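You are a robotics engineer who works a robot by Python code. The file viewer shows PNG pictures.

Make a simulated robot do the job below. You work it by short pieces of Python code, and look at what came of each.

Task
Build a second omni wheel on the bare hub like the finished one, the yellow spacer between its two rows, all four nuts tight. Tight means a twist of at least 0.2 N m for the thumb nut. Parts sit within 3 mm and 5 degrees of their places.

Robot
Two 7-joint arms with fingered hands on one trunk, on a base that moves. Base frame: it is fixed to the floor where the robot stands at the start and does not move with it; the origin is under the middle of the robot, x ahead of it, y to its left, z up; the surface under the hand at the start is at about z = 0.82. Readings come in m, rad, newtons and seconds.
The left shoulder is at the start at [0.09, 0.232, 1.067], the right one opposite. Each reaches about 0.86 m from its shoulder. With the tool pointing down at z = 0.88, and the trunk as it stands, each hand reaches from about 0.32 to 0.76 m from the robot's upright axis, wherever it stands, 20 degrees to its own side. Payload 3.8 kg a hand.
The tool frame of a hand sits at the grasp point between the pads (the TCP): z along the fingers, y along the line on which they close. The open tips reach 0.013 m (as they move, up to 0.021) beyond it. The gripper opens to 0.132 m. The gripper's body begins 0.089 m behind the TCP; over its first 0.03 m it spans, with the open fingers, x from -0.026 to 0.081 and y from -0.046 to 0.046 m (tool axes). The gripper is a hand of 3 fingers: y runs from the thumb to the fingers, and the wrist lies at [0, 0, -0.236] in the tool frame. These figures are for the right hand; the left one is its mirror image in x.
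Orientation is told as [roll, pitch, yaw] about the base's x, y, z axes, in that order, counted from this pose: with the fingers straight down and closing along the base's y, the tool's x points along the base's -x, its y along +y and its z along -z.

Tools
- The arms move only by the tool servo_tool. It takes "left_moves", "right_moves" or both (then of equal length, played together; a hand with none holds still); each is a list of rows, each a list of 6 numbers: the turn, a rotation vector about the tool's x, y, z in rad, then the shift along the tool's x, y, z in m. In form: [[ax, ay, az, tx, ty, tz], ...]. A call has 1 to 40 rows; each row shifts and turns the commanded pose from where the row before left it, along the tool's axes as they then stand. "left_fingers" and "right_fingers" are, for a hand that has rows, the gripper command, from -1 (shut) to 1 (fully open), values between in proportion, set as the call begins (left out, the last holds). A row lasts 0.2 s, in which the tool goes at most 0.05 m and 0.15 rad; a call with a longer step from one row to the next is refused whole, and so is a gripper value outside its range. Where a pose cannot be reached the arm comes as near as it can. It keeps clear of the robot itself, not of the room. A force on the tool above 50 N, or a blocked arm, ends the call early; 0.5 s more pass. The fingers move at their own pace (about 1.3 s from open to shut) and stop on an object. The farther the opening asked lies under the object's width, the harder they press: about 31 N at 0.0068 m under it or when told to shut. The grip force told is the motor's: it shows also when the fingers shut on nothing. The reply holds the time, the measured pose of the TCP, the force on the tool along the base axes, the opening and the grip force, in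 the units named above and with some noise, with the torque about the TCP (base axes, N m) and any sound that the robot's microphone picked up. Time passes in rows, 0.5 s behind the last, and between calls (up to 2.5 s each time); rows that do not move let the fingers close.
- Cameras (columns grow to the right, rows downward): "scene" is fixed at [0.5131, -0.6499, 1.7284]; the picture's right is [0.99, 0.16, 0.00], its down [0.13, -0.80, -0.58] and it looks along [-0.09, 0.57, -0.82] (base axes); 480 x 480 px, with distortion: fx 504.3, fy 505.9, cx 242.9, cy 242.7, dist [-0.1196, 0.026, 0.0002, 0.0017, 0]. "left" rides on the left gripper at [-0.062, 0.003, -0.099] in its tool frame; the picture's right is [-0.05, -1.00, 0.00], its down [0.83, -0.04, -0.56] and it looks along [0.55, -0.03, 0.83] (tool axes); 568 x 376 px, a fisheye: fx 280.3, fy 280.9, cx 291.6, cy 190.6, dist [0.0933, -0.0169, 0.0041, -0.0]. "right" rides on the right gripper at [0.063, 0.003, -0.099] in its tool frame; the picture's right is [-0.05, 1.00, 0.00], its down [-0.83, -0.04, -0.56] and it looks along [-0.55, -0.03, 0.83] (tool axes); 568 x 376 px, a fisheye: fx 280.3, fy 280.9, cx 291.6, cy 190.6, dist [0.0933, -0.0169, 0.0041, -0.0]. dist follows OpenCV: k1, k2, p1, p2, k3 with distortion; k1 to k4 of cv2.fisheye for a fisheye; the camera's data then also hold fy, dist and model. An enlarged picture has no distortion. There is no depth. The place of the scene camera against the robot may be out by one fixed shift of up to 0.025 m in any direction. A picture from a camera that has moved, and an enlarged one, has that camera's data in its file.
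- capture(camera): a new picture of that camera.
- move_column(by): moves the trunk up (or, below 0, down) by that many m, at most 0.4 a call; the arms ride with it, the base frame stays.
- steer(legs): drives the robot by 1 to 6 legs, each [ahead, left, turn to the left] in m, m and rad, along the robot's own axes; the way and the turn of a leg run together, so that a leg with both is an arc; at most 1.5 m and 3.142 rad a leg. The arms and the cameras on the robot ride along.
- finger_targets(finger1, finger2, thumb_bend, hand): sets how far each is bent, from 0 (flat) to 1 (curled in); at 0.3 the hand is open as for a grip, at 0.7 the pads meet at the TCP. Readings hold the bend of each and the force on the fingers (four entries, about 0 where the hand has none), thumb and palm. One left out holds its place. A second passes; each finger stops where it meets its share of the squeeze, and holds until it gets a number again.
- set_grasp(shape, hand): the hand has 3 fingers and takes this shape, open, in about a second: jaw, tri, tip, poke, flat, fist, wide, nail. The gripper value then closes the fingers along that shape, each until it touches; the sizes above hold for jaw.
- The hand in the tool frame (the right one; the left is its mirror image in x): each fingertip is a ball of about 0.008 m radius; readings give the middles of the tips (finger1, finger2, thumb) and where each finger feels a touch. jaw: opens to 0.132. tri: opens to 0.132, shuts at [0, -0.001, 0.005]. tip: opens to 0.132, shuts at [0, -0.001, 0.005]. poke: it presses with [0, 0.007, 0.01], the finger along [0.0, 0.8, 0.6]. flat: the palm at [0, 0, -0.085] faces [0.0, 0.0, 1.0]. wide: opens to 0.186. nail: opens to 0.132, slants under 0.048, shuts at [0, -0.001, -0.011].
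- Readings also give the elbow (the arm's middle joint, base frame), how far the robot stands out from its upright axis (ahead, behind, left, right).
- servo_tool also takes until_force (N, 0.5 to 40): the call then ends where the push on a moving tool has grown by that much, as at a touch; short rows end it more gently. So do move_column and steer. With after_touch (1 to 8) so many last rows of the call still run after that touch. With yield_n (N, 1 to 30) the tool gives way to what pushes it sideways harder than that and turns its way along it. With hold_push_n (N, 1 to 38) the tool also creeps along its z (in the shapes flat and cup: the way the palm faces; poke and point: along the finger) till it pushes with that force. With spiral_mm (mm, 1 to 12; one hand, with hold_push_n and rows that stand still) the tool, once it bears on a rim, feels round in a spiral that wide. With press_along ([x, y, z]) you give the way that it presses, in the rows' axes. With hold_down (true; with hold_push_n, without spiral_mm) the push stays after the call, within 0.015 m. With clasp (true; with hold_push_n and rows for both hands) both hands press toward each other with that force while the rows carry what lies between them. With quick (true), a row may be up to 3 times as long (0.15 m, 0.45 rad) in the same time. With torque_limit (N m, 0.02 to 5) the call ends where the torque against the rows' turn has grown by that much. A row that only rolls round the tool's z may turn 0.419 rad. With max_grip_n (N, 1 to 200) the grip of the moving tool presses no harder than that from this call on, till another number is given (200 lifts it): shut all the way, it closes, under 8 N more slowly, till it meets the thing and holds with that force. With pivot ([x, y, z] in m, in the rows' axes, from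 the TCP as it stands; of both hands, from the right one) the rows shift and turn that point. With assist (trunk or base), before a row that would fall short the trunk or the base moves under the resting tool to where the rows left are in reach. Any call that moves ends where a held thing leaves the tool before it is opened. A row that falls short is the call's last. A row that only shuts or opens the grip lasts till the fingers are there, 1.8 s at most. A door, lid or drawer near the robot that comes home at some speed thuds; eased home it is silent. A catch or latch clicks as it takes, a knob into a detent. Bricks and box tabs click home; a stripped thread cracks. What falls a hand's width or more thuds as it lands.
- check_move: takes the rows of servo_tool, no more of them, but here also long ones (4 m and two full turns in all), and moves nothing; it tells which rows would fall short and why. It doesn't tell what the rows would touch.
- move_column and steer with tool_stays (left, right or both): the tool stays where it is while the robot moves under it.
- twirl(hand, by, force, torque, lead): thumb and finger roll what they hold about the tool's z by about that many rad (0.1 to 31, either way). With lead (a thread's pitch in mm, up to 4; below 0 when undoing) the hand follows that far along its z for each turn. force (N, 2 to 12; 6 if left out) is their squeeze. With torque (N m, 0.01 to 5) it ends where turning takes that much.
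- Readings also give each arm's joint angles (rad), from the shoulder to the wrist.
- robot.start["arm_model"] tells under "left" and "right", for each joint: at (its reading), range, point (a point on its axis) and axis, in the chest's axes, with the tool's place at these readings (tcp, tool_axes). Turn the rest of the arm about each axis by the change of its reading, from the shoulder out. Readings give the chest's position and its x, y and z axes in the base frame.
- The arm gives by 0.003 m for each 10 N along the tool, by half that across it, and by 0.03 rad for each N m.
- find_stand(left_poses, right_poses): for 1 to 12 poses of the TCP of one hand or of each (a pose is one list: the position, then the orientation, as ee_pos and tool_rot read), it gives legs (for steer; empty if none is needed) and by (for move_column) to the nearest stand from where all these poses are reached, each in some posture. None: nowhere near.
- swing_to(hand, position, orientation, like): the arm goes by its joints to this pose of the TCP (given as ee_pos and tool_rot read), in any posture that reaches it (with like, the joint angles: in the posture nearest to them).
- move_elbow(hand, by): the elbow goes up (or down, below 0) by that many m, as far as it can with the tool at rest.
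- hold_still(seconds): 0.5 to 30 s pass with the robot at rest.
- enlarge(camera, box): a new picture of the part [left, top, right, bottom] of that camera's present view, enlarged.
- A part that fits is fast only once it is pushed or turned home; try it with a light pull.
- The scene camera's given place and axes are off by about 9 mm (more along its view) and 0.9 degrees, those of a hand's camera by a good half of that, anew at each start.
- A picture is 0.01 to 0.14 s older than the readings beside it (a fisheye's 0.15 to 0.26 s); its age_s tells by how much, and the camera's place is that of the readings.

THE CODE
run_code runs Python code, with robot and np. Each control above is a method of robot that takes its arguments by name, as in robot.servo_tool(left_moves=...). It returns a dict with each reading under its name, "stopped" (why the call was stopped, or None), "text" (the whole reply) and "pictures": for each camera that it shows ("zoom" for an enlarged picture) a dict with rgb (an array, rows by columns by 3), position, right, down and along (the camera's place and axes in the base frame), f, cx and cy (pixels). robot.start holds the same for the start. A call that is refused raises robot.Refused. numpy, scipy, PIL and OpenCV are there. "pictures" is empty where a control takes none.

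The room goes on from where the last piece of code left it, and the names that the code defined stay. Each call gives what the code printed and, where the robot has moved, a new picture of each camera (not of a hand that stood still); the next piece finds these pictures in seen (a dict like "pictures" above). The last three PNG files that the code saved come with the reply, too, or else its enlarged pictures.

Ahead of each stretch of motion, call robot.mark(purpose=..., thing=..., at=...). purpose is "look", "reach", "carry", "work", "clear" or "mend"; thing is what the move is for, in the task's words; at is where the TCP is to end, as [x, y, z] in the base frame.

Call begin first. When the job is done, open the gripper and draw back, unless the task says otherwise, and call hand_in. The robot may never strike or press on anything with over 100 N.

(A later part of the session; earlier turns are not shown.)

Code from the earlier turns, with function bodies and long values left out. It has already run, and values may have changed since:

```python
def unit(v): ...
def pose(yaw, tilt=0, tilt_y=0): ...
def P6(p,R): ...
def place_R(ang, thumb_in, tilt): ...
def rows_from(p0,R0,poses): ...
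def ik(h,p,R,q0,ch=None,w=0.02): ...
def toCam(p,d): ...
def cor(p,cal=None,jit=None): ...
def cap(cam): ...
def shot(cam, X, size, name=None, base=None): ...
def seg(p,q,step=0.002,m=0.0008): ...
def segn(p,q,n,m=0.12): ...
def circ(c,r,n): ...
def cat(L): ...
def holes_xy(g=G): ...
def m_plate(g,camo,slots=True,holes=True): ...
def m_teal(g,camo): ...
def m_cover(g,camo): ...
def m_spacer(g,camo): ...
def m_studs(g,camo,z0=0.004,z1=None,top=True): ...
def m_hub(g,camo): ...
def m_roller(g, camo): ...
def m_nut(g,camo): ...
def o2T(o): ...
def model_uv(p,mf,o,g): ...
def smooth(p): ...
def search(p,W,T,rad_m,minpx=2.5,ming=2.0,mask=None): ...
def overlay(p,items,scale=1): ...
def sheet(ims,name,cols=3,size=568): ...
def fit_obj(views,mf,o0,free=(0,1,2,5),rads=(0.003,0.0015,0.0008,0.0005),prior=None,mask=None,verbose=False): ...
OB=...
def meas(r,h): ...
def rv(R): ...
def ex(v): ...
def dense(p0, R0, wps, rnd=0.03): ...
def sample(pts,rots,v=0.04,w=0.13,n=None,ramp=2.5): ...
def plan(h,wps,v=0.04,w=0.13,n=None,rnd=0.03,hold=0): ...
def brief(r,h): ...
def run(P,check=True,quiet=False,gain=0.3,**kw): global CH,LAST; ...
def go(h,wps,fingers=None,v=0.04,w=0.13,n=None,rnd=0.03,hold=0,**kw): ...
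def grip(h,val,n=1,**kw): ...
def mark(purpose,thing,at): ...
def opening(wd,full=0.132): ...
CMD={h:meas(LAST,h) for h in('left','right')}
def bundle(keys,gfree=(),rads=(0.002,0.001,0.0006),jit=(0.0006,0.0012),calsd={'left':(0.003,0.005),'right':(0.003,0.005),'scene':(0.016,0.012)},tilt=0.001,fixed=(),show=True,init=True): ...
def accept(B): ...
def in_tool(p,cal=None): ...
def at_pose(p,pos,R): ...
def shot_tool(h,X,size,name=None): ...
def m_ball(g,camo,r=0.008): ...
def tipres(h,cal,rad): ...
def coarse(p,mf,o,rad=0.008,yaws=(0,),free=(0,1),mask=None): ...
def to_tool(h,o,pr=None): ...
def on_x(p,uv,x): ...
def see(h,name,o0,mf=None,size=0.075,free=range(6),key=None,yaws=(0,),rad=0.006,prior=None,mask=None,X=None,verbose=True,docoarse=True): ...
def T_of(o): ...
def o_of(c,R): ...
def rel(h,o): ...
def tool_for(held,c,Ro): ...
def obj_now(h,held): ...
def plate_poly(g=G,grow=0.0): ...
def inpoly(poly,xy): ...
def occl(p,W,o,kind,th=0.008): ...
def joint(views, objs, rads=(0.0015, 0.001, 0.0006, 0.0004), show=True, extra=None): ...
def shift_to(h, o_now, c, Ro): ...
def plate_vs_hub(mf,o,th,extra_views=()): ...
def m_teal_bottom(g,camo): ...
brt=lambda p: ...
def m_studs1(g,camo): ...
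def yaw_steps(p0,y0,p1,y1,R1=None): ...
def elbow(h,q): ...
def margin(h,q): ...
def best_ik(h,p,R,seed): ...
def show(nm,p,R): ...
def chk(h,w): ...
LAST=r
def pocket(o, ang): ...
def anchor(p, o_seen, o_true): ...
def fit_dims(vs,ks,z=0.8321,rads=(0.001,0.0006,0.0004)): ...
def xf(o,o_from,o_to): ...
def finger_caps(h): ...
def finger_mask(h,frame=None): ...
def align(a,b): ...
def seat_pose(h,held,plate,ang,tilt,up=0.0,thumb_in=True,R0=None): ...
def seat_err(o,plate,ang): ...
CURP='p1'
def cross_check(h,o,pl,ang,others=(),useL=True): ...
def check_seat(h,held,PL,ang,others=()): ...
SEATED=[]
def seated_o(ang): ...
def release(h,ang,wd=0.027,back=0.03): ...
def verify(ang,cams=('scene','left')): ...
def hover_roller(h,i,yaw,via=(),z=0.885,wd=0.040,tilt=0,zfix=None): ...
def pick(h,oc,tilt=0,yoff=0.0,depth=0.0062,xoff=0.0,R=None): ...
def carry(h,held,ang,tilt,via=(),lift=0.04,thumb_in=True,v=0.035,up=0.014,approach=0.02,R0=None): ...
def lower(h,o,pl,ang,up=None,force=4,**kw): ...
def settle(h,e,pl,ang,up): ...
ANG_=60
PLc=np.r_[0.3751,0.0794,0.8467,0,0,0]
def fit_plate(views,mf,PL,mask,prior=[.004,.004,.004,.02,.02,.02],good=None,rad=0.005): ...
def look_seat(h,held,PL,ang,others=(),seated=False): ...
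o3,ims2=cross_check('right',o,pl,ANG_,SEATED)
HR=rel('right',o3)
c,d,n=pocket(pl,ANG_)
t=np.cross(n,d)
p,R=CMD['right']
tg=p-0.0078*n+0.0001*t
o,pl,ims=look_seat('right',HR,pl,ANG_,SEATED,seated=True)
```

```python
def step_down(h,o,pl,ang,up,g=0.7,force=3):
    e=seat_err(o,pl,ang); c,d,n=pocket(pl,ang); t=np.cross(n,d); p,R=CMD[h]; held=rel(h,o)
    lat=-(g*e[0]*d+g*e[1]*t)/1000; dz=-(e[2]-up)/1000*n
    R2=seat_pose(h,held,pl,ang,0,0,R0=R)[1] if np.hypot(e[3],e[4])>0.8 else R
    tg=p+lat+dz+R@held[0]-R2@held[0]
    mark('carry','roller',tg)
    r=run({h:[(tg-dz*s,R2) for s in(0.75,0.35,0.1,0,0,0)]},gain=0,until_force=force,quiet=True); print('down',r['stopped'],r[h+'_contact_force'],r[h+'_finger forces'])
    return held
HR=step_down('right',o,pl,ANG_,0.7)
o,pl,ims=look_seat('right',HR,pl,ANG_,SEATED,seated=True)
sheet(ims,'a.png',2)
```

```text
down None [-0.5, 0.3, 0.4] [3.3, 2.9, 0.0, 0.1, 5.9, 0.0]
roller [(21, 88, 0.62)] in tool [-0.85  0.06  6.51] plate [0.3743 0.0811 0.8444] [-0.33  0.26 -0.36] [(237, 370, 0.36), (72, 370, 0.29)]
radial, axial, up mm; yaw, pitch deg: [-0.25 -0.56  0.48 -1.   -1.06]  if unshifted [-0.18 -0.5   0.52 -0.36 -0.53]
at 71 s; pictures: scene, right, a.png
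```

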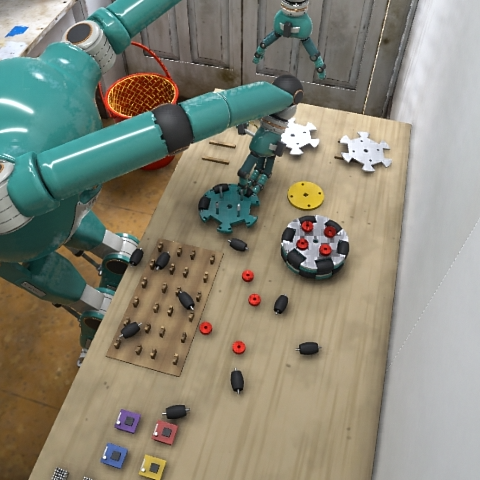

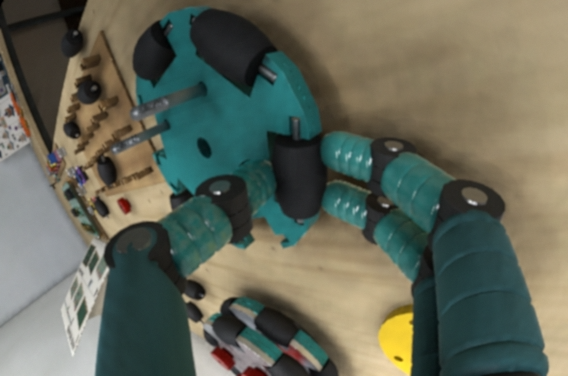

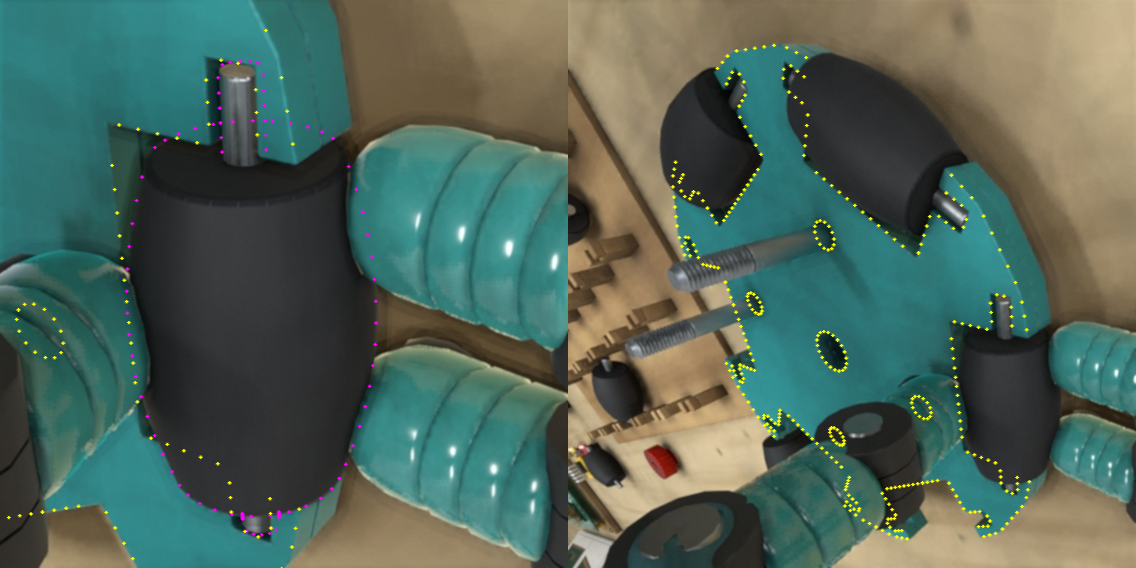

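```python
release('right',60,back=0.018)
oc,info,im=hover_roller('right',9,14.6,via=[(CMD['right'][0]+[0.003,0,0.055],CMD['right'][1]),([0.55,-0.17,0.94],pose(10))])
sheet([im]+verify(60),'a.png')
```

```text
released None 0.0257 [-0.3, 0.3, 0.1]
Traceback (most recent call last):
  File "code63", line 3, in <module>
    oc,info,im=hover_roller('right',9,14.6,via=[(CMD['right'][0]+[0.003,0,0.055],CMD['right'][1]),([0.55,-0.17,0.94],pose(10))])
               ~~~~~~~~~~~~^^^^^^^^^^^^^^^^^^^^^^^^^^^^^^^^^^^^^^^^^^^^^^^^^^^^^^^^^^^^^^^^^^^^^^^^^^^^^^^^^^^^^^^^^^^^^^^^^^^^^
  File "code52", line 27, in hover_roller
    r=go(h,list(via)+[(hv,R)],fingers=opening(wd),w=0.15,hold=2)
RuntimeError: right hand would fall short: row 2 (row 2: joint 3, 6 at its end (1 is at the shoulder); short by 0.01 m and 0.0 rad; another posture of the arm reaches the last pose; with assist the robot looks for a place from which the rows are in reach)
right fingertips at the last pose, as now bent (base frame): [[0.559, -0.217, 0.881], [0.583, -0.211, 0.881], [0.582, -0.255, 0.882]]
at 73 s; pictures: scene, right
```

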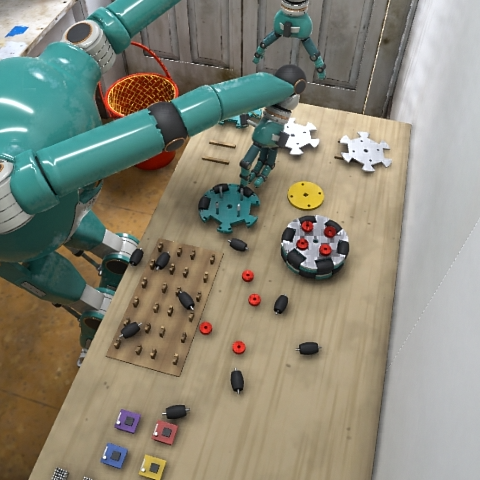

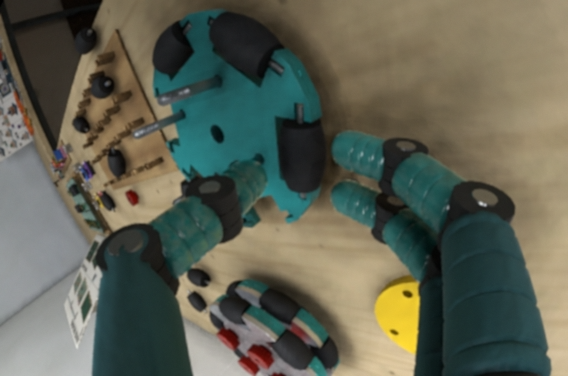

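```python
p=CMD['right'][0]
oc,info,im=hover_roller('right',9,14.6,via=[(p+[0.012,0.006,0.058],pose(-22,20)),([0.55,-0.17,0.94],pose(10))])
sheet([im]+verify(60),'a.png')
```

```text
right t=76.0 stop=None pos=[ 0.576  -0.2331  0.8833] rot=[-0.3  0.1 14.5] F=[-0.6, 0.5, 0.0] T=[-0.02, -0.02, 0.05] w=0.0393 grip=0.0
   q=[2.311, 1.023, -2.026, 0.909, -0.991, 1.403, 1.55] tips=[[0.011, 0.028, 0.0046], [-0.0122, 0.0281, 0.005], [0.0001, -0.029, 0.0034]] ff=[0.1, 0.0, 0.0, 0.1, 0.1, 0.0]
   right joints allow a turn about the tool's z of: [1.571, -4.538]
   rows 17 err mm [-0.2  0.7 -1.7] deg [-0.29 -0.02 -0.1 ]
[ 0.5746 -0.2345  0.8328] [ 0.      0.5158 13.9071] [(74, 88, 0.31)]
plate by scene [0.3738 0.0817 0.8441] -0.4681680976342119 [(338, 370, 0.12)]
at 76 s; pictures: scene, right, a.png
```

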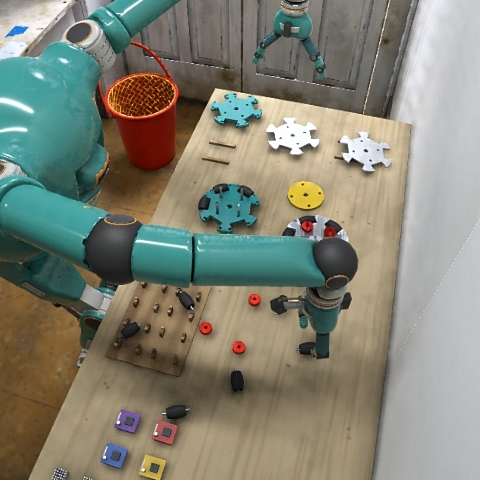

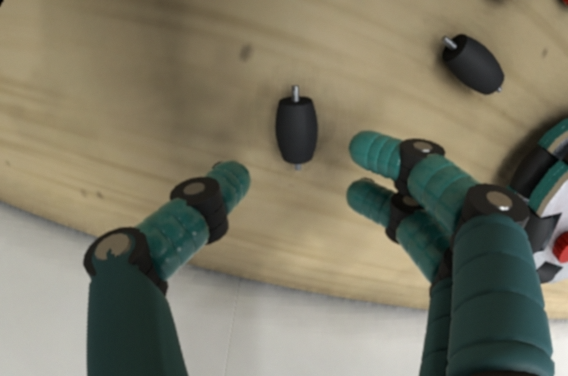

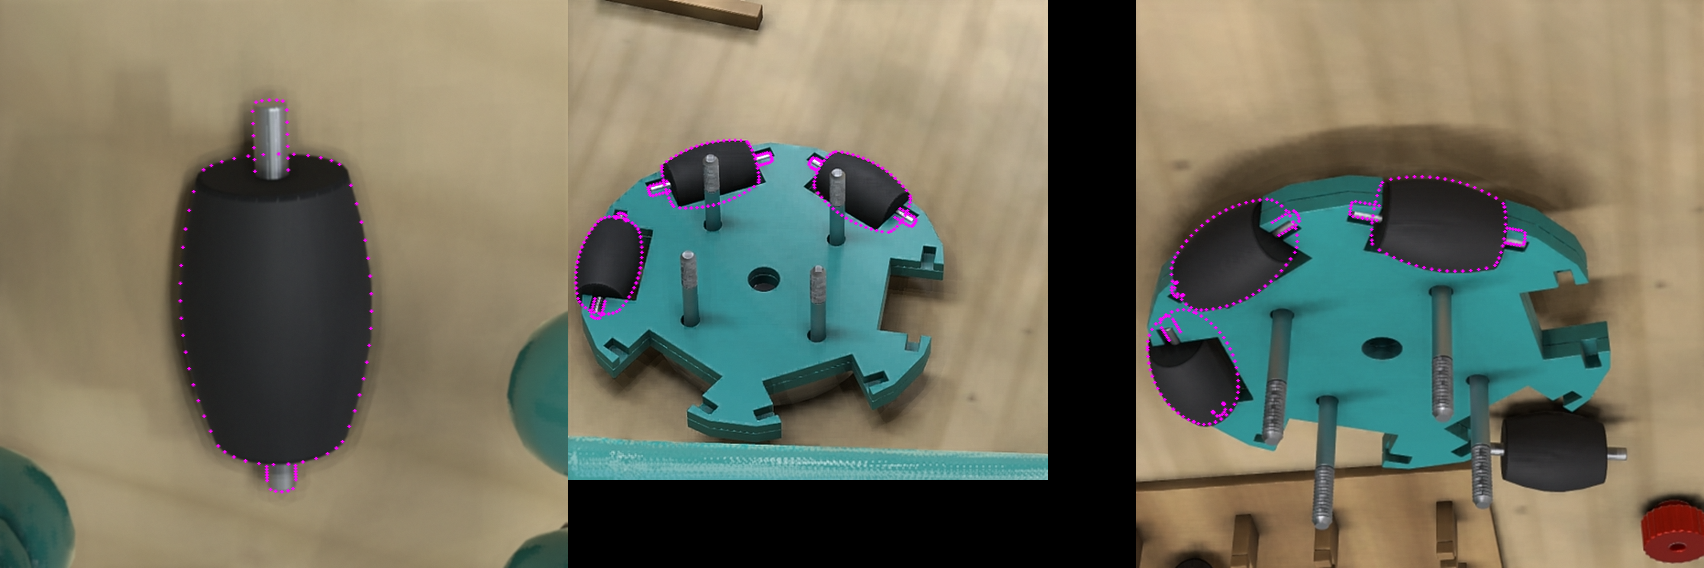

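```python
OB['p1'][5]=np.radians(-0.45); OB['p1'][:2]=[0.3738,0.0817]
def insert(h,o,pl,ang,tries=3):
    ims=[]
    for k in range(tries):
        e=seat_err(o,pl,ang)
        if k>0 and abs(e[1])<0.55 and abs(e[0])<1.0: break
        if k==0 and abs(e[1])<0.4 and abs(e[0])<0.5: break
        held=step_down(h,o,pl,ang,12.4 if k==0 else min(e[2],12.2)-0.2,g=0.8)
        o,pl,ims=look_seat(h,held,pl,ang,SEATED)
    e=seat_err(o,pl,ang)
    if abs(e[1])>0.7 or abs(e[0])>1.2: sheet(ims,'a.png',2); raise RuntimeError('not lined up')
    held=rel(h,o); c,dr,n=pocket(pl,ang); b0=seat_pose(h,held,pl,ang,0,0,R0=CMD[h][1])
    tips=b0[0]+np.array(LAST[h+'_fingertips'])@b0[1].T; up=max(0.7,max(7.8-((t-pl[:3])@n)*1000 for t in tips if (t-c)@dr<0))
    held=step_down(h,o,pl,ang,up,g=0.7)
    o,pl,ims2=look_seat(h,held,pl,ang,SEATED,seated=True)
    return o,pl,ims+ims2
HR,im=pick('right',oc,depth=0.007); ANG_=240
o,pl,ims=carry('right',HR,ANG_,35,via=[([0.50,-0.19,0.915],None),([0.345,0.0,0.915],None)],lift=0.05,approach=0.018,up=0.021)
o,pl,ims2=insert('right',o,pl,ANG_)
sheet(ims+ims2,'a.png')
```

```text
width 0.0176 [2.6, 2.9, 0.0, 0.1, 6.0, 0.0] [1.0, 0.5, 0.4] [[0.0117, 0.0166, 0.0056], [-0.012, 0.0174, 0.0046], [0.0002, -0.0157, 0.0039]]
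held [-0.49  1.01  8.51] [-1.28  0.48] [(52, 88, 0.44)]
right t=83.5 stop=None pos=[0.3422 0.0264 0.8717] rot=[-34.9   0.1 150.9] F=[-0.8, -0.1, 0.0] T=[0.01, 0.0, 0.01] w=0.0172 grip=8.3
   q=[2.463, 1.361, -1.979, 2.412, -1.826, 0.588, 0.632] tips=[[0.0117, 0.0166, 0.0056], [-0.012, 0.0174, 0.0046], [0.0002, -0.0157, 0.0039]] ff=[2.5, 2.6, 0.0, 0.0, 5.2, 0.0]
   right joints allow a turn about the tool's z of: [2.443, -4.014]
   rows 24 err mm [0.4 0.3 1.7] deg [0.06 0.31 0.04]
roller [(61, 88, 0.39)] in tool [-0.57  0.91  9.27] plate [0.373  0.0798 0.843 ] [ 0.1  -0.18 -0.62] [(217, 370, 0.37), (42, 370, 0.36)]
radial, axial, up mm; yaw, pitch deg: [-2.77 -0.05 22.23 -0.62 -0.33]  if unshifted [-2.26  0.04 22.79 -0.18 -0.18]
down None [0.1, -0.2, -1.0] [2.4, 2.6, 0.0, 0.0, 5.2, 0.1]
roller [(53, 88, 0.35)] in tool [-0.36  0.91  8.89] plate [0.3731 0.0815 0.8439] [ 0.07 -0.21 -0.48] [(230, 370, 0.39), (42, 370, 0.29)]
radial, axial, up mm; yaw, pitch deg: [ 1.25  0.79 11.76 -0.1   0.15]  if unshifted [ 1.04  0.57 11.45 -0.49 -0.38]
down None [-0.3, -0.9, 0.3] [2.4, 2.6, 0.0, 0.1, 5.2, 0.0]
roller [(59, 88, 0.33)] in tool [-0.35  0.94  8.86] plate [0.3732 0.0817 0.8439] [ 0.05 -0.2  -0.46] [(230, 370, 0.4), (47, 370, 0.32)]
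radial, axial, up mm; yaw, pitch deg: [ 0.46  0.15 11.61 -0.09  0.17]  if unshifted [ 0.42  0.14 11.59 -0.08  0.15]
down None [0.1, -0.3, -1.1] [2.6, 2.6, 0.0, 0.0, 5.1, 0.0]
roller [(25, 88, 0.39)] in tool [-0.58  0.94  9.31] plate [0.3733 0.0815 0.8437] [ 0.1  -0.22 -0.44] [(240, 370, 0.37), (59, 370, 0.31)]
radial, axial, up mm; yaw, pitch deg: [-0.25 -0.45  0.57 -0.1   0.09]  if unshifted [-0.   -0.21  0.95 -0.07  0.18]
at 88 s; pictures: scene, right, a.png
```

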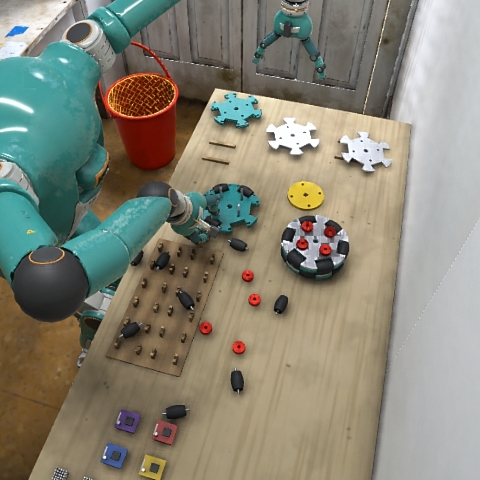

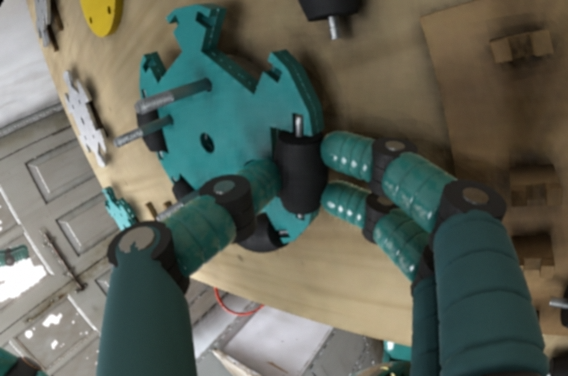

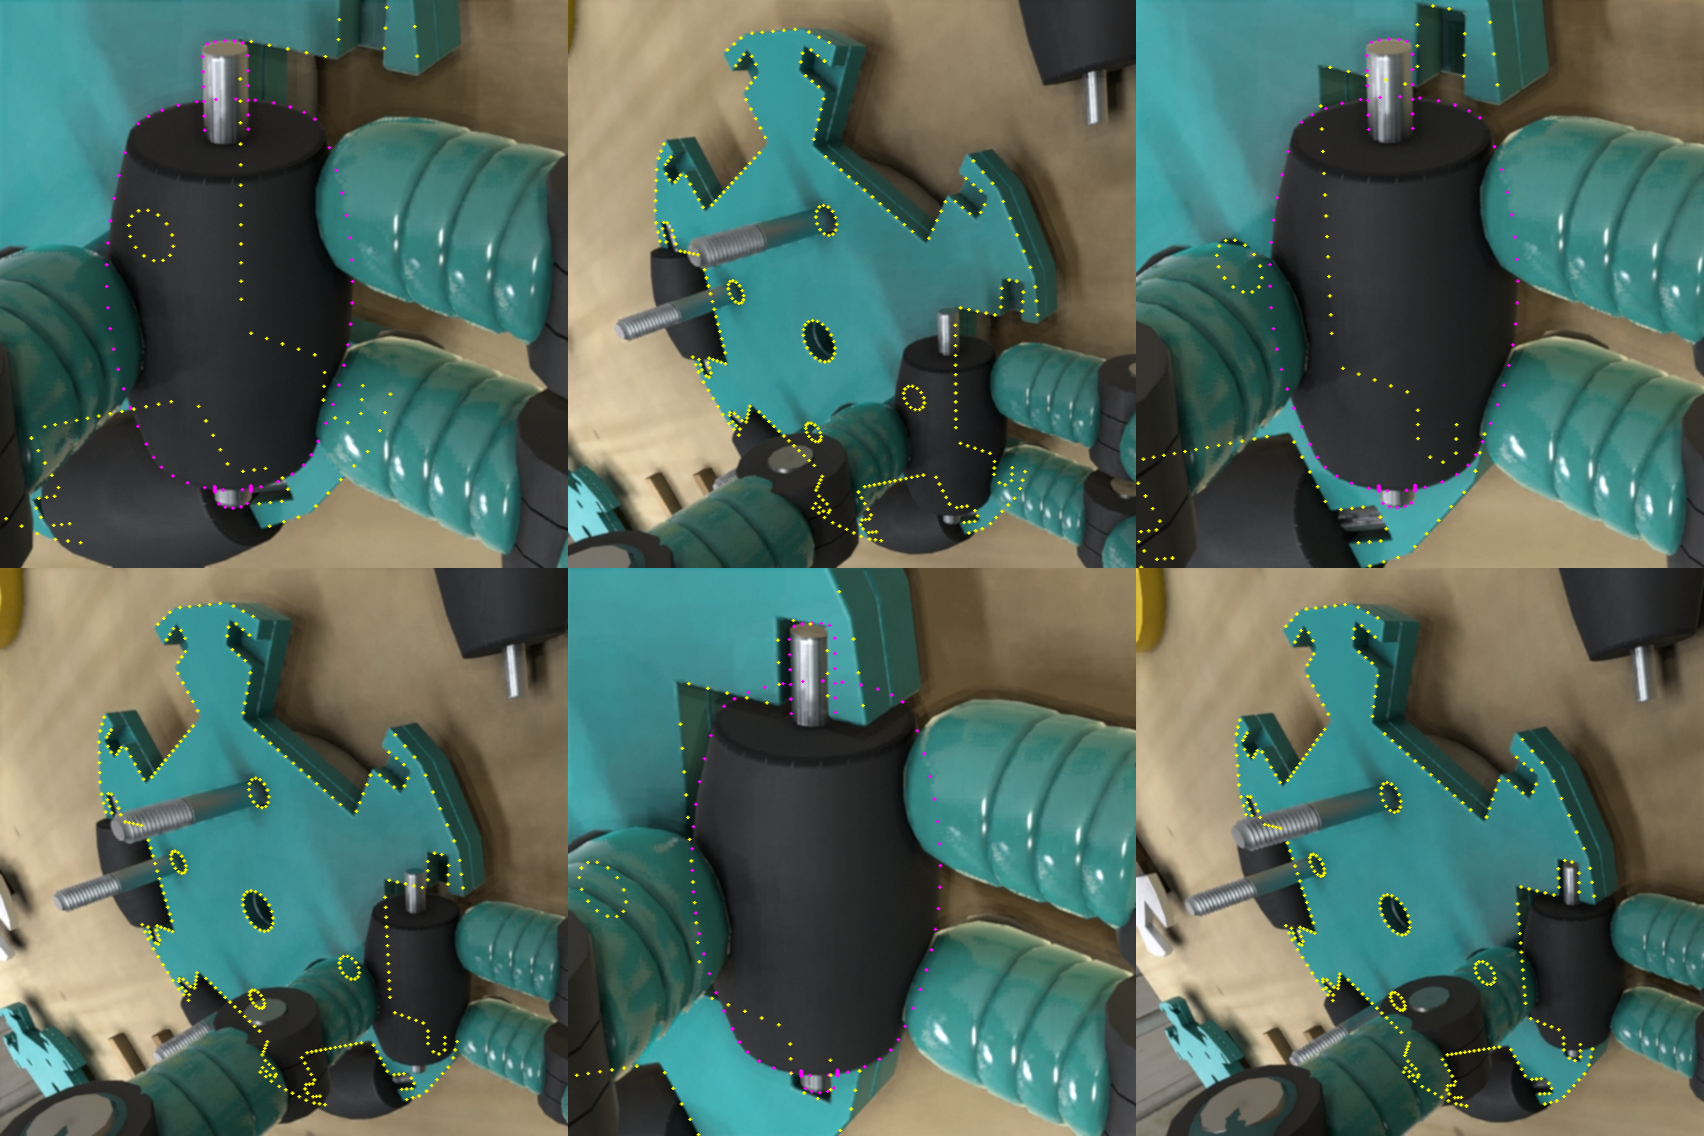

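```python
release('right',240,back=0.022)
p=CMD['right'][0]
oc,info,im=hover_roller('right',6,162.7,via=[(p+[0.015,-0.02,0.025],None)],wd=0.036,z=0.885)
sheet([im]+verify(240),'a.png')
```

```text
released None 0.0265 [0.5, 0.3, 0.5]
right t=91.7 stop=None pos=[ 0.4088 -0.0133  0.8858] rot=[ -0.1   0.1 162.6] F=[0.4, -0.2, -0.5] T=[0.0, 0.0, -0.01] w=0.0360 grip=0.1
   q=[2.566, 1.004, -1.97, 1.815, -1.101, 1.19, -0.145] tips=[[0.0118, 0.0258, 0.0045], [-0.0119, 0.026, 0.0063], [0.0001, -0.0277, 0.0041]] ff=[0.0, 0.1, 0.0, 0.0, 0.0, 0.1]
   right joints allow a turn about the tool's z of: [3.491, -2.967]
   rows 9 err mm [ 0.6 -0.1  0.8] deg [ 0.02 -0.13 -0.09]
[ 0.4085 -0.0145  0.8331] [  0.      -0.9832 -18.704 ] [(78, 88, 0.36)]
plate by scene [0.3738 0.0821 0.8441] -0.4015589916493308 [(142, 370, 0.18)]
at 92 s; pictures: scene, right, a.png
```

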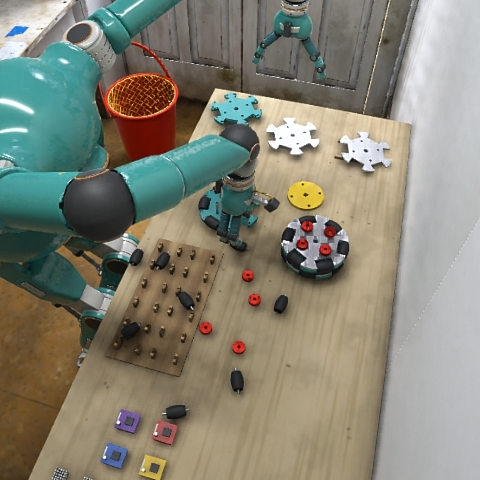

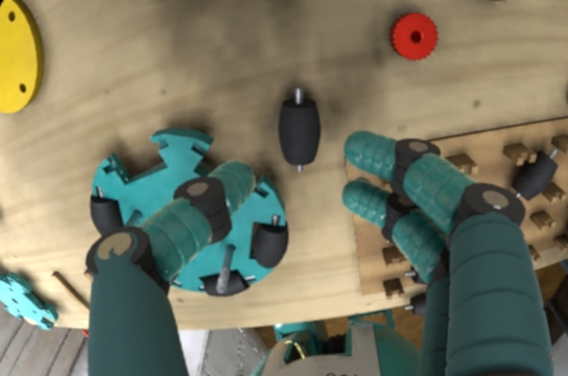

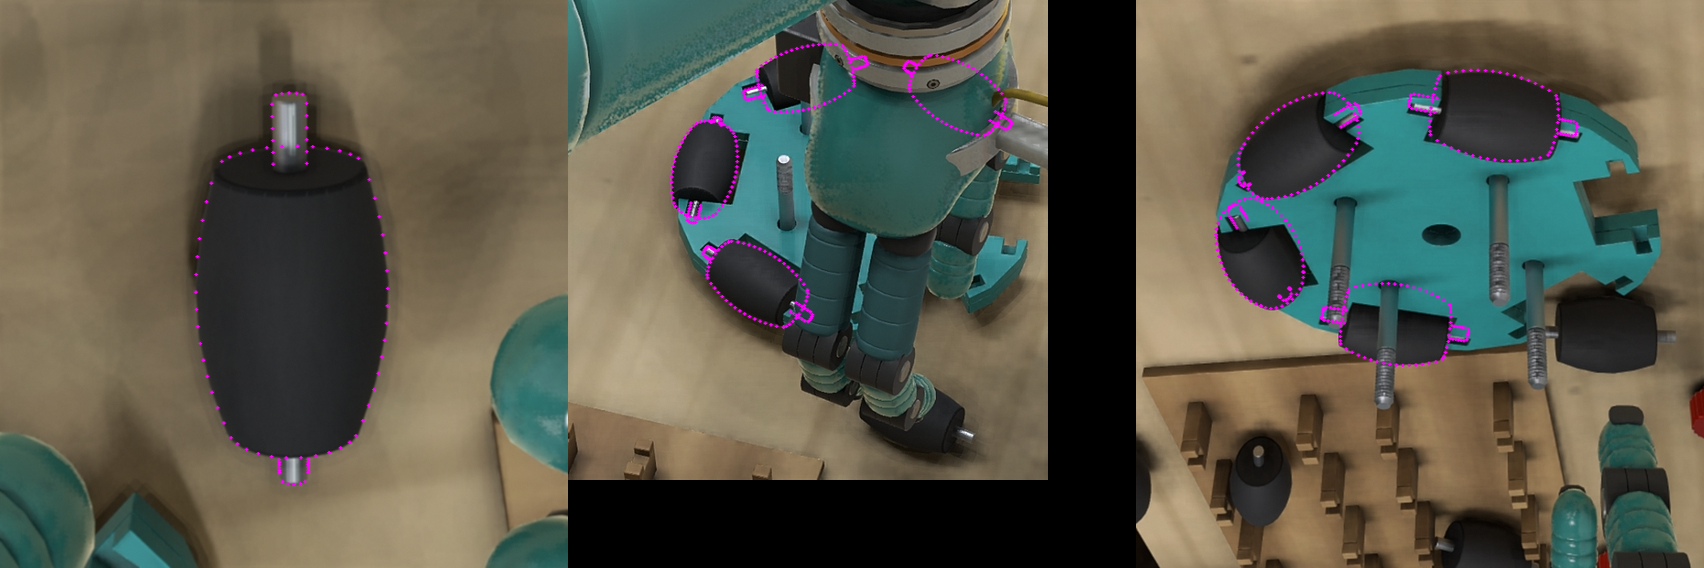

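```python
def insert(h,o,pl,ang,tries=3):
    ims=[]
    for k in range(tries):
        e=seat_err(o,pl,ang)
        if k>0 and abs(e[1])<0.55 and abs(e[0])<1.0: break
        held=step_down(h,o,pl,ang,12.6 if k==0 else min(e[2],12.2)-0.2,g=0.65 if k==0 else 0.8)
        o,pl,ims=look_seat(h,held,pl,ang,SEATED)
    e=seat_err(o,pl,ang)
    if abs(e[1])>0.7 or abs(e[0])>1.2: sheet(ims,'a.png',2); raise RuntimeError('not lined up')
    held=rel(h,o); c,dr,n=pocket(pl,ang); b0=seat_pose(h,held,pl,ang,0,0,R0=CMD[h][1])
    tips=b0[0]+np.array(LAST[h+'_fingertips'])@b0[1].T; up=max(0.7,max(7.8-((t-pl[:3])@n)*1000 for t in tips if (t-c)@dr<0))
    held=step_down(h,o,pl,ang,up,g=0.6)
    o,pl,ims2=look_seat(h,held,pl,ang,SEATED,seated=True)
    return o,pl,ims+ims2
HR,im=pick('right',oc,depth=0.0066); ANG_=300
o,pl,ims=carry('right',HR,ANG_,35,lift=0.04,approach=0.02,up=0.021,v=0.025)
o,pl,ims2=insert('right',o,pl,ANG_)
sheet(ims+ims2,'a.png')
```

```text
width 0.0194 [2.6, 3.0, 0.1, 0.0, 6.0, 0.0] [0.1, 0.6, -0.7] [[0.0116, 0.0173, 0.0049], [-0.0124, 0.0173, 0.0051], [0.0001, -0.0171, 0.0041]]
held [0.55 0.45 5.68] [ 0.8  -0.27] [(51, 88, 0.49)]
right t=97.2 stop=None pos=[0.4052 0.0274 0.867 ] rot=[ -35.     0.3 -149.8] F=[0.3, 0.4, -1.4] T=[0.03, -0.01, 0.02] w=0.0195 grip=7.8
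   q=[2.117, 1.108, -1.618, 1.621, -0.761, 1.157, -1.36] tips=[[0.0116, 0.0173, 0.0049], [-0.0124, 0.0173, 0.0051], [0.0001, -0.0171, 0.0041]] ff=[2.6, 3.0, 0.1, 0.1, 5.9, 0.0]
   right joints allow a turn about the tool's z of: [4.887, -1.745]
   rows 14 err mm [ 0.8  0.8 -0.4] deg [-0.02 -0.06 -0.14]
roller [(56, 88, 0.59)] in tool [0.15 0.54 6.36] plate [0.3743 0.0803 0.8447] [ 0.29  0.   -0.29] [(202, 370, 0.49), (44, 370, 0.46)]
radial, axial, up mm; yaw, pitch deg: [-1.9   0.07 19.95 -0.46 -0.94]  if unshifted [-1.59  0.46 20.56  0.2  -0.12]
down None [0.2, 0.1, 0.0] [2.7, 3.0, 0.0, 0.1, 5.9, 0.0]
roller [(59, 88, 0.38)] in tool [0.43 0.56 5.96] plate [0.3734 0.0804 0.8444] [ 0.15  0.16 -0.17] [(206, 370, 0.51), (49, 370, 0.54)]
radial, axial, up mm; yaw, pitch deg: [ 0.08  0.85 13.15  0.53  0.93]  if unshifted [-0.16  0.59 12.83  0.11  0.2 ]
down None [0.4, 0.3, -0.5] [3.2, 2.7, 0.1, 0.0, 6.1, 0.0]
roller [(53, 88, 0.46)] in tool [0.4  0.33 6.02] plate [0.3741 0.0804 0.8448] [ 0.38 -0.01 -0.23] [(218, 370, 0.48), (52, 370, 0.49)]
radial, axial, up mm; yaw, pitch deg: [-0.59 -0.32 11.77 -0.52 -0.12]  if unshifted [-0.38 -0.29 11.69 -0.06 -0.26]
down None [0.3, -0.7, -0.8] [3.4, 2.6, 0.1, 0.0, 6.2, 0.0]
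roller [(26, 88, 0.25)] in tool [0.07 0.23 6.62] plate [0.374  0.081  0.8449] [ 0.44  0.11 -0.35] [(220, 370, 0.42), (59, 370, 0.45)]
radial, axial, up mm; yaw, pitch deg: [-0.05 -0.63  0.29 -1.16 -0.51]  if unshifted [ 0.37 -0.3   0.73 -0.64 -0.05]
at 101 s; pictures: scene, right, a.png
```

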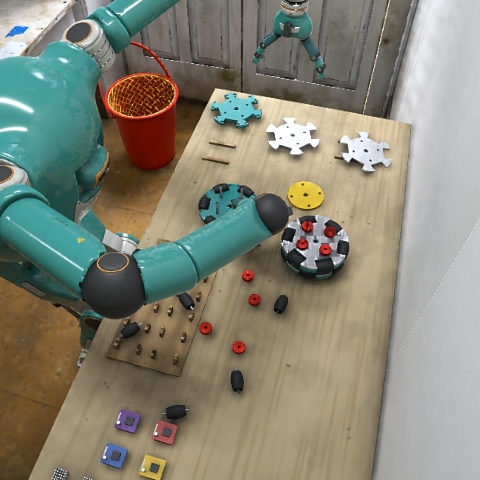

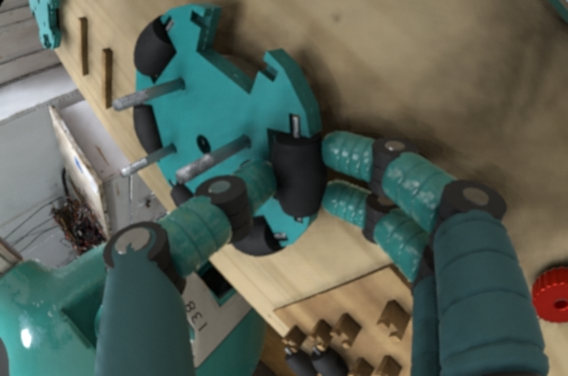

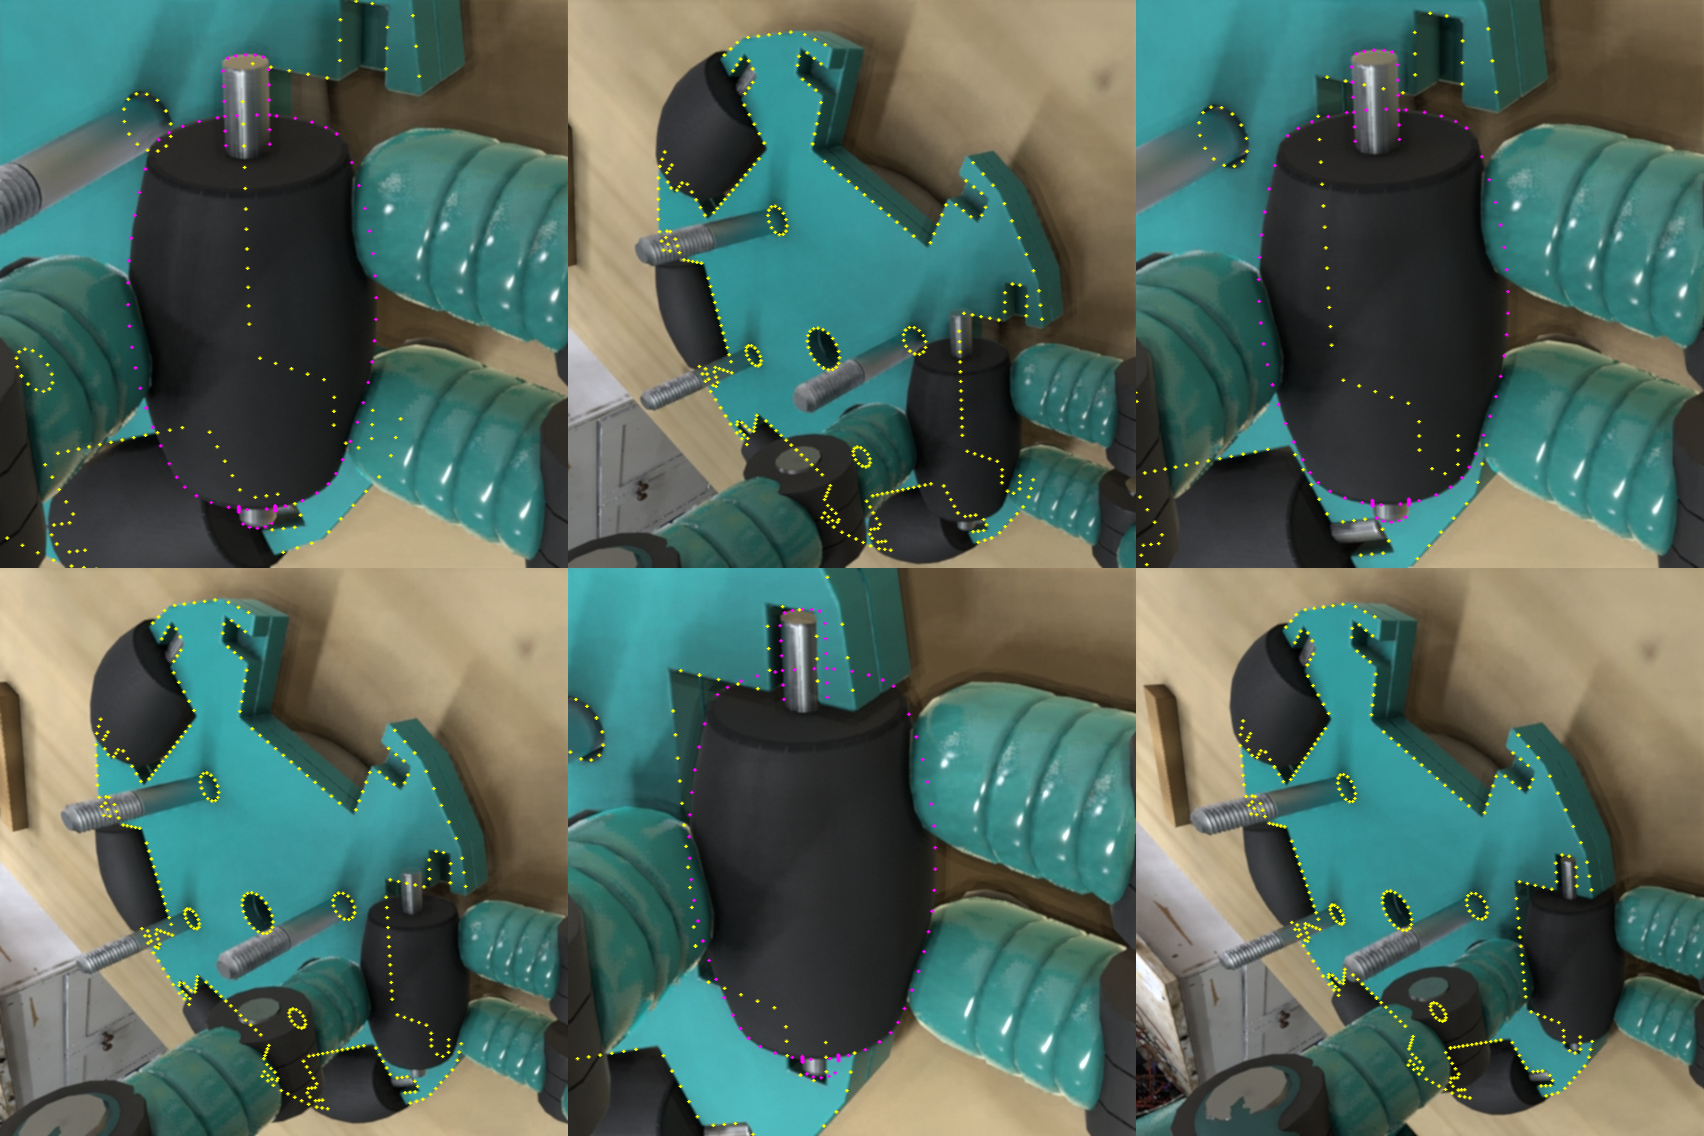

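```python
release('right',300,back=0.022)
p=CMD['right'][0]
oc,info,im=hover_roller('right',7,253.3,via=[(p+[0.02,-0.035,0.035],None)],wd=0.040,z=0.885)
sheet([im]+verify(300),'a.png')
```

```text
released None 0.0273 [0.5, -1.0, 0.5]
right t=105.7 stop=None pos=[ 0.5148 -0.1462  0.8854] rot=[   0.2    0.  -106.9] F=[-0.3, 0.8, -0.6] T=[0.01, 0.03, 0.01] w=0.0403 grip=0.1
   q=[2.251, 1.148, -1.695, 1.4, -1.246, 1.447, -2.166] tips=[[0.0121, 0.028, 0.005], [-0.0123, 0.0284, 0.0051], [-0.0001, -0.0286, 0.0038]] ff=[0.0, 0.0, 0.0, 0.0, 0.1, 0.0]
   right joints allow a turn about the tool's z of: [5.411, -0.873]
   rows 11 err mm [ 0.5 -0.5  0.4] deg [-0.05 -0.16 -0.21]
[ 0.5144 -0.1466  0.8325] [ 0.      0.2503 73.2846] [(71, 88, 0.53)]
plate by scene [0.3738 0.0821 0.8441] -0.45807195435743614 [(194, 370, 0.2)]
at 106 s; pictures: scene, right, a.png
```

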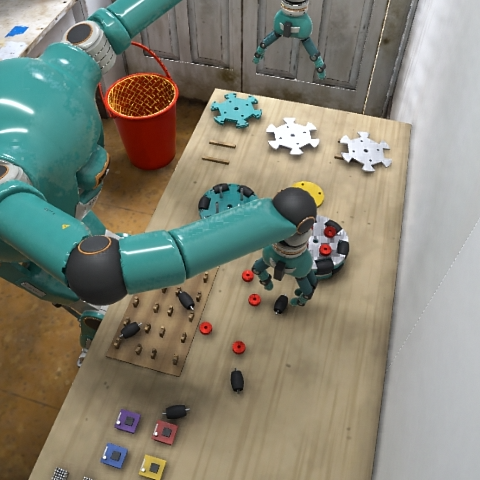

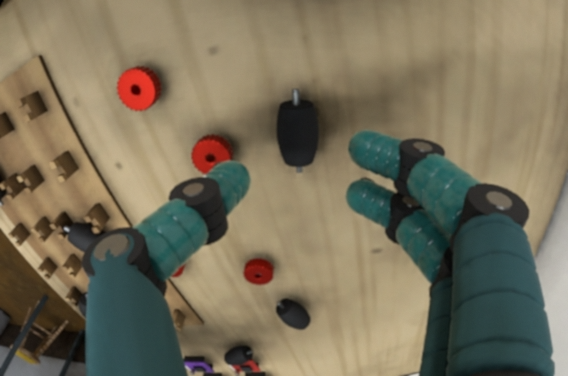

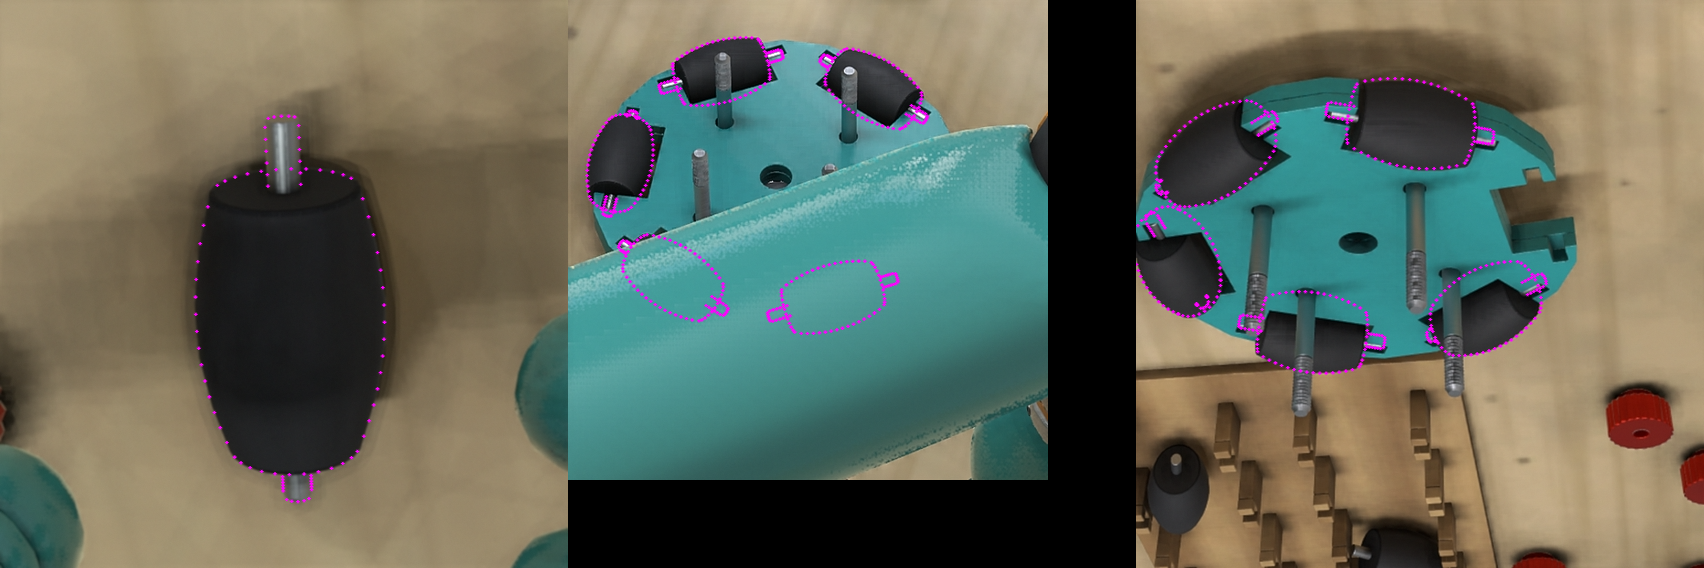

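```python
HR,im=pick('right',oc,depth=0.0068); ANG_=0
o,pl,ims=carry('right',HR,ANG_,29,via=[([0.49,-0.09,0.925],None),([0.44,0.05,0.925],None)],lift=0.06,approach=0.025,up=0.021)
o,pl,ims2=insert('right',o,pl,ANG_)
sheet(ims+ims2,'a.png')
```

```text
width 0.0186 [3.0, 3.3, 0.0, 0.1, 6.6, 0.0] [0.0, -0.1, 0.7] [[0.0118, 0.0172, 0.0047], [-0.0121, 0.0168, 0.005], [-0.0009, -0.0175, 0.0044]]
held [-0.18  0.53  7.01] [0.48 1.45] [(48, 88, 0.37)]
right t=111.2 stop=None pos=[0.4373 0.082  0.8685] rot=[-29.    1.3 -90.8] F=[0.1, -0.1, 0.0] T=[0.01, -0.02, 0.0] w=0.0185 grip=8.3
   q=[2.196, 0.506, -1.587, 0.873, -0.908, 1.798, -2.297] tips=[[0.0118, 0.0172, 0.0047], [-0.0121, 0.0168, 0.005], [-0.0009, -0.0175, 0.0044]] ff=[2.9, 3.6, 0.0, 0.1, 6.9, 0.1]
   right joints allow a turn about the tool's z of: [5.585, -0.698]
   rows 14 err mm [ 0.5  0.8 -0.4] deg [-0.23 -0.01 -0.02]
roller [(53, 88, 0.32)] in tool [0.35 0.52 6.25] plate [0.3747 0.0817 0.8442] [ 0.15  0.19 -0.5 ] [(185, 370, 0.38), (39, 370, 0.34)]
radial, axial, up mm; yaw, pitch deg: [-0.48  0.83 21.63  0.76  1.61]  if unshifted [-0.84  0.32 20.95 -0.05 -0.23]
down None [-0.4, -0.1, -0.3] [3.0, 3.6, 0.1, 0.0, 7.0, 0.0]
roller [(58, 88, 0.32)] in tool [0.33 0.48 6.11] plate [0.3739 0.0812 0.844 ] [ 0.03  0.15 -0.67] [(200, 370, 0.44), (47, 370, 0.27)]
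radial, axial, up mm; yaw, pitch deg: [ 0.69  0.98 12.96 -0.5  -0.73]  if unshifted [ 0.66  0.99 12.82 -0.16  0.12]
down None [-0.1, 0.0, -0.2] [3.0, 3.6, 0.0, 0.1, 6.9, 0.1]
roller [(59, 88, 0.28)] in tool [0.35 0.47 6.06] plate [0.375  0.0813 0.8445] [-0.15  0.52 -0.39] [(204, 370, 0.41), (51, 370, 0.3)]
radial, axial, up mm; yaw, pitch deg: [-1.02 -0.26 11.93  0.37  0.21]  if unshifted [-1.03 -0.28 11.88  0.28  0.18]
down None [1.5, 0.1, 0.2] [2.9, 3.6, 0.0, 0.0, 7.0, 0.0]
roller [(61, 88, 0.48)] in tool [0.02 0.44 6.5 ] plate [0.3748 0.0813 0.8439] [-0.13  0.55 -0.4 ] [(211, 370, 0.44), (48, 370, 0.25)]
radial, axial, up mm; yaw, pitch deg: [-0.27 -0.38 11.96  0.37  0.14]  if unshifted [-0.03 -0.05 12.33  0.36  0.2 ]
down None [0.0, 0.3, 0.2] [2.9, 3.7, 0.1, 0.0, 6.8, 0.1]
roller [(26, 88, 0.19)] in tool [-0.21  0.38  6.97] plate [0.375  0.0814 0.844 ] [-0.1   0.6  -0.45] [(220, 370, 0.46), (62, 370, 0.33)]
radial, axial, up mm; yaw, pitch deg: [-0.52 -0.43  0.3  -0.85 -1.61]  if unshifted [-0.25 -0.21  0.68  0.32  0.1 ]
at 117 s; pictures: scene, right, a.png
```

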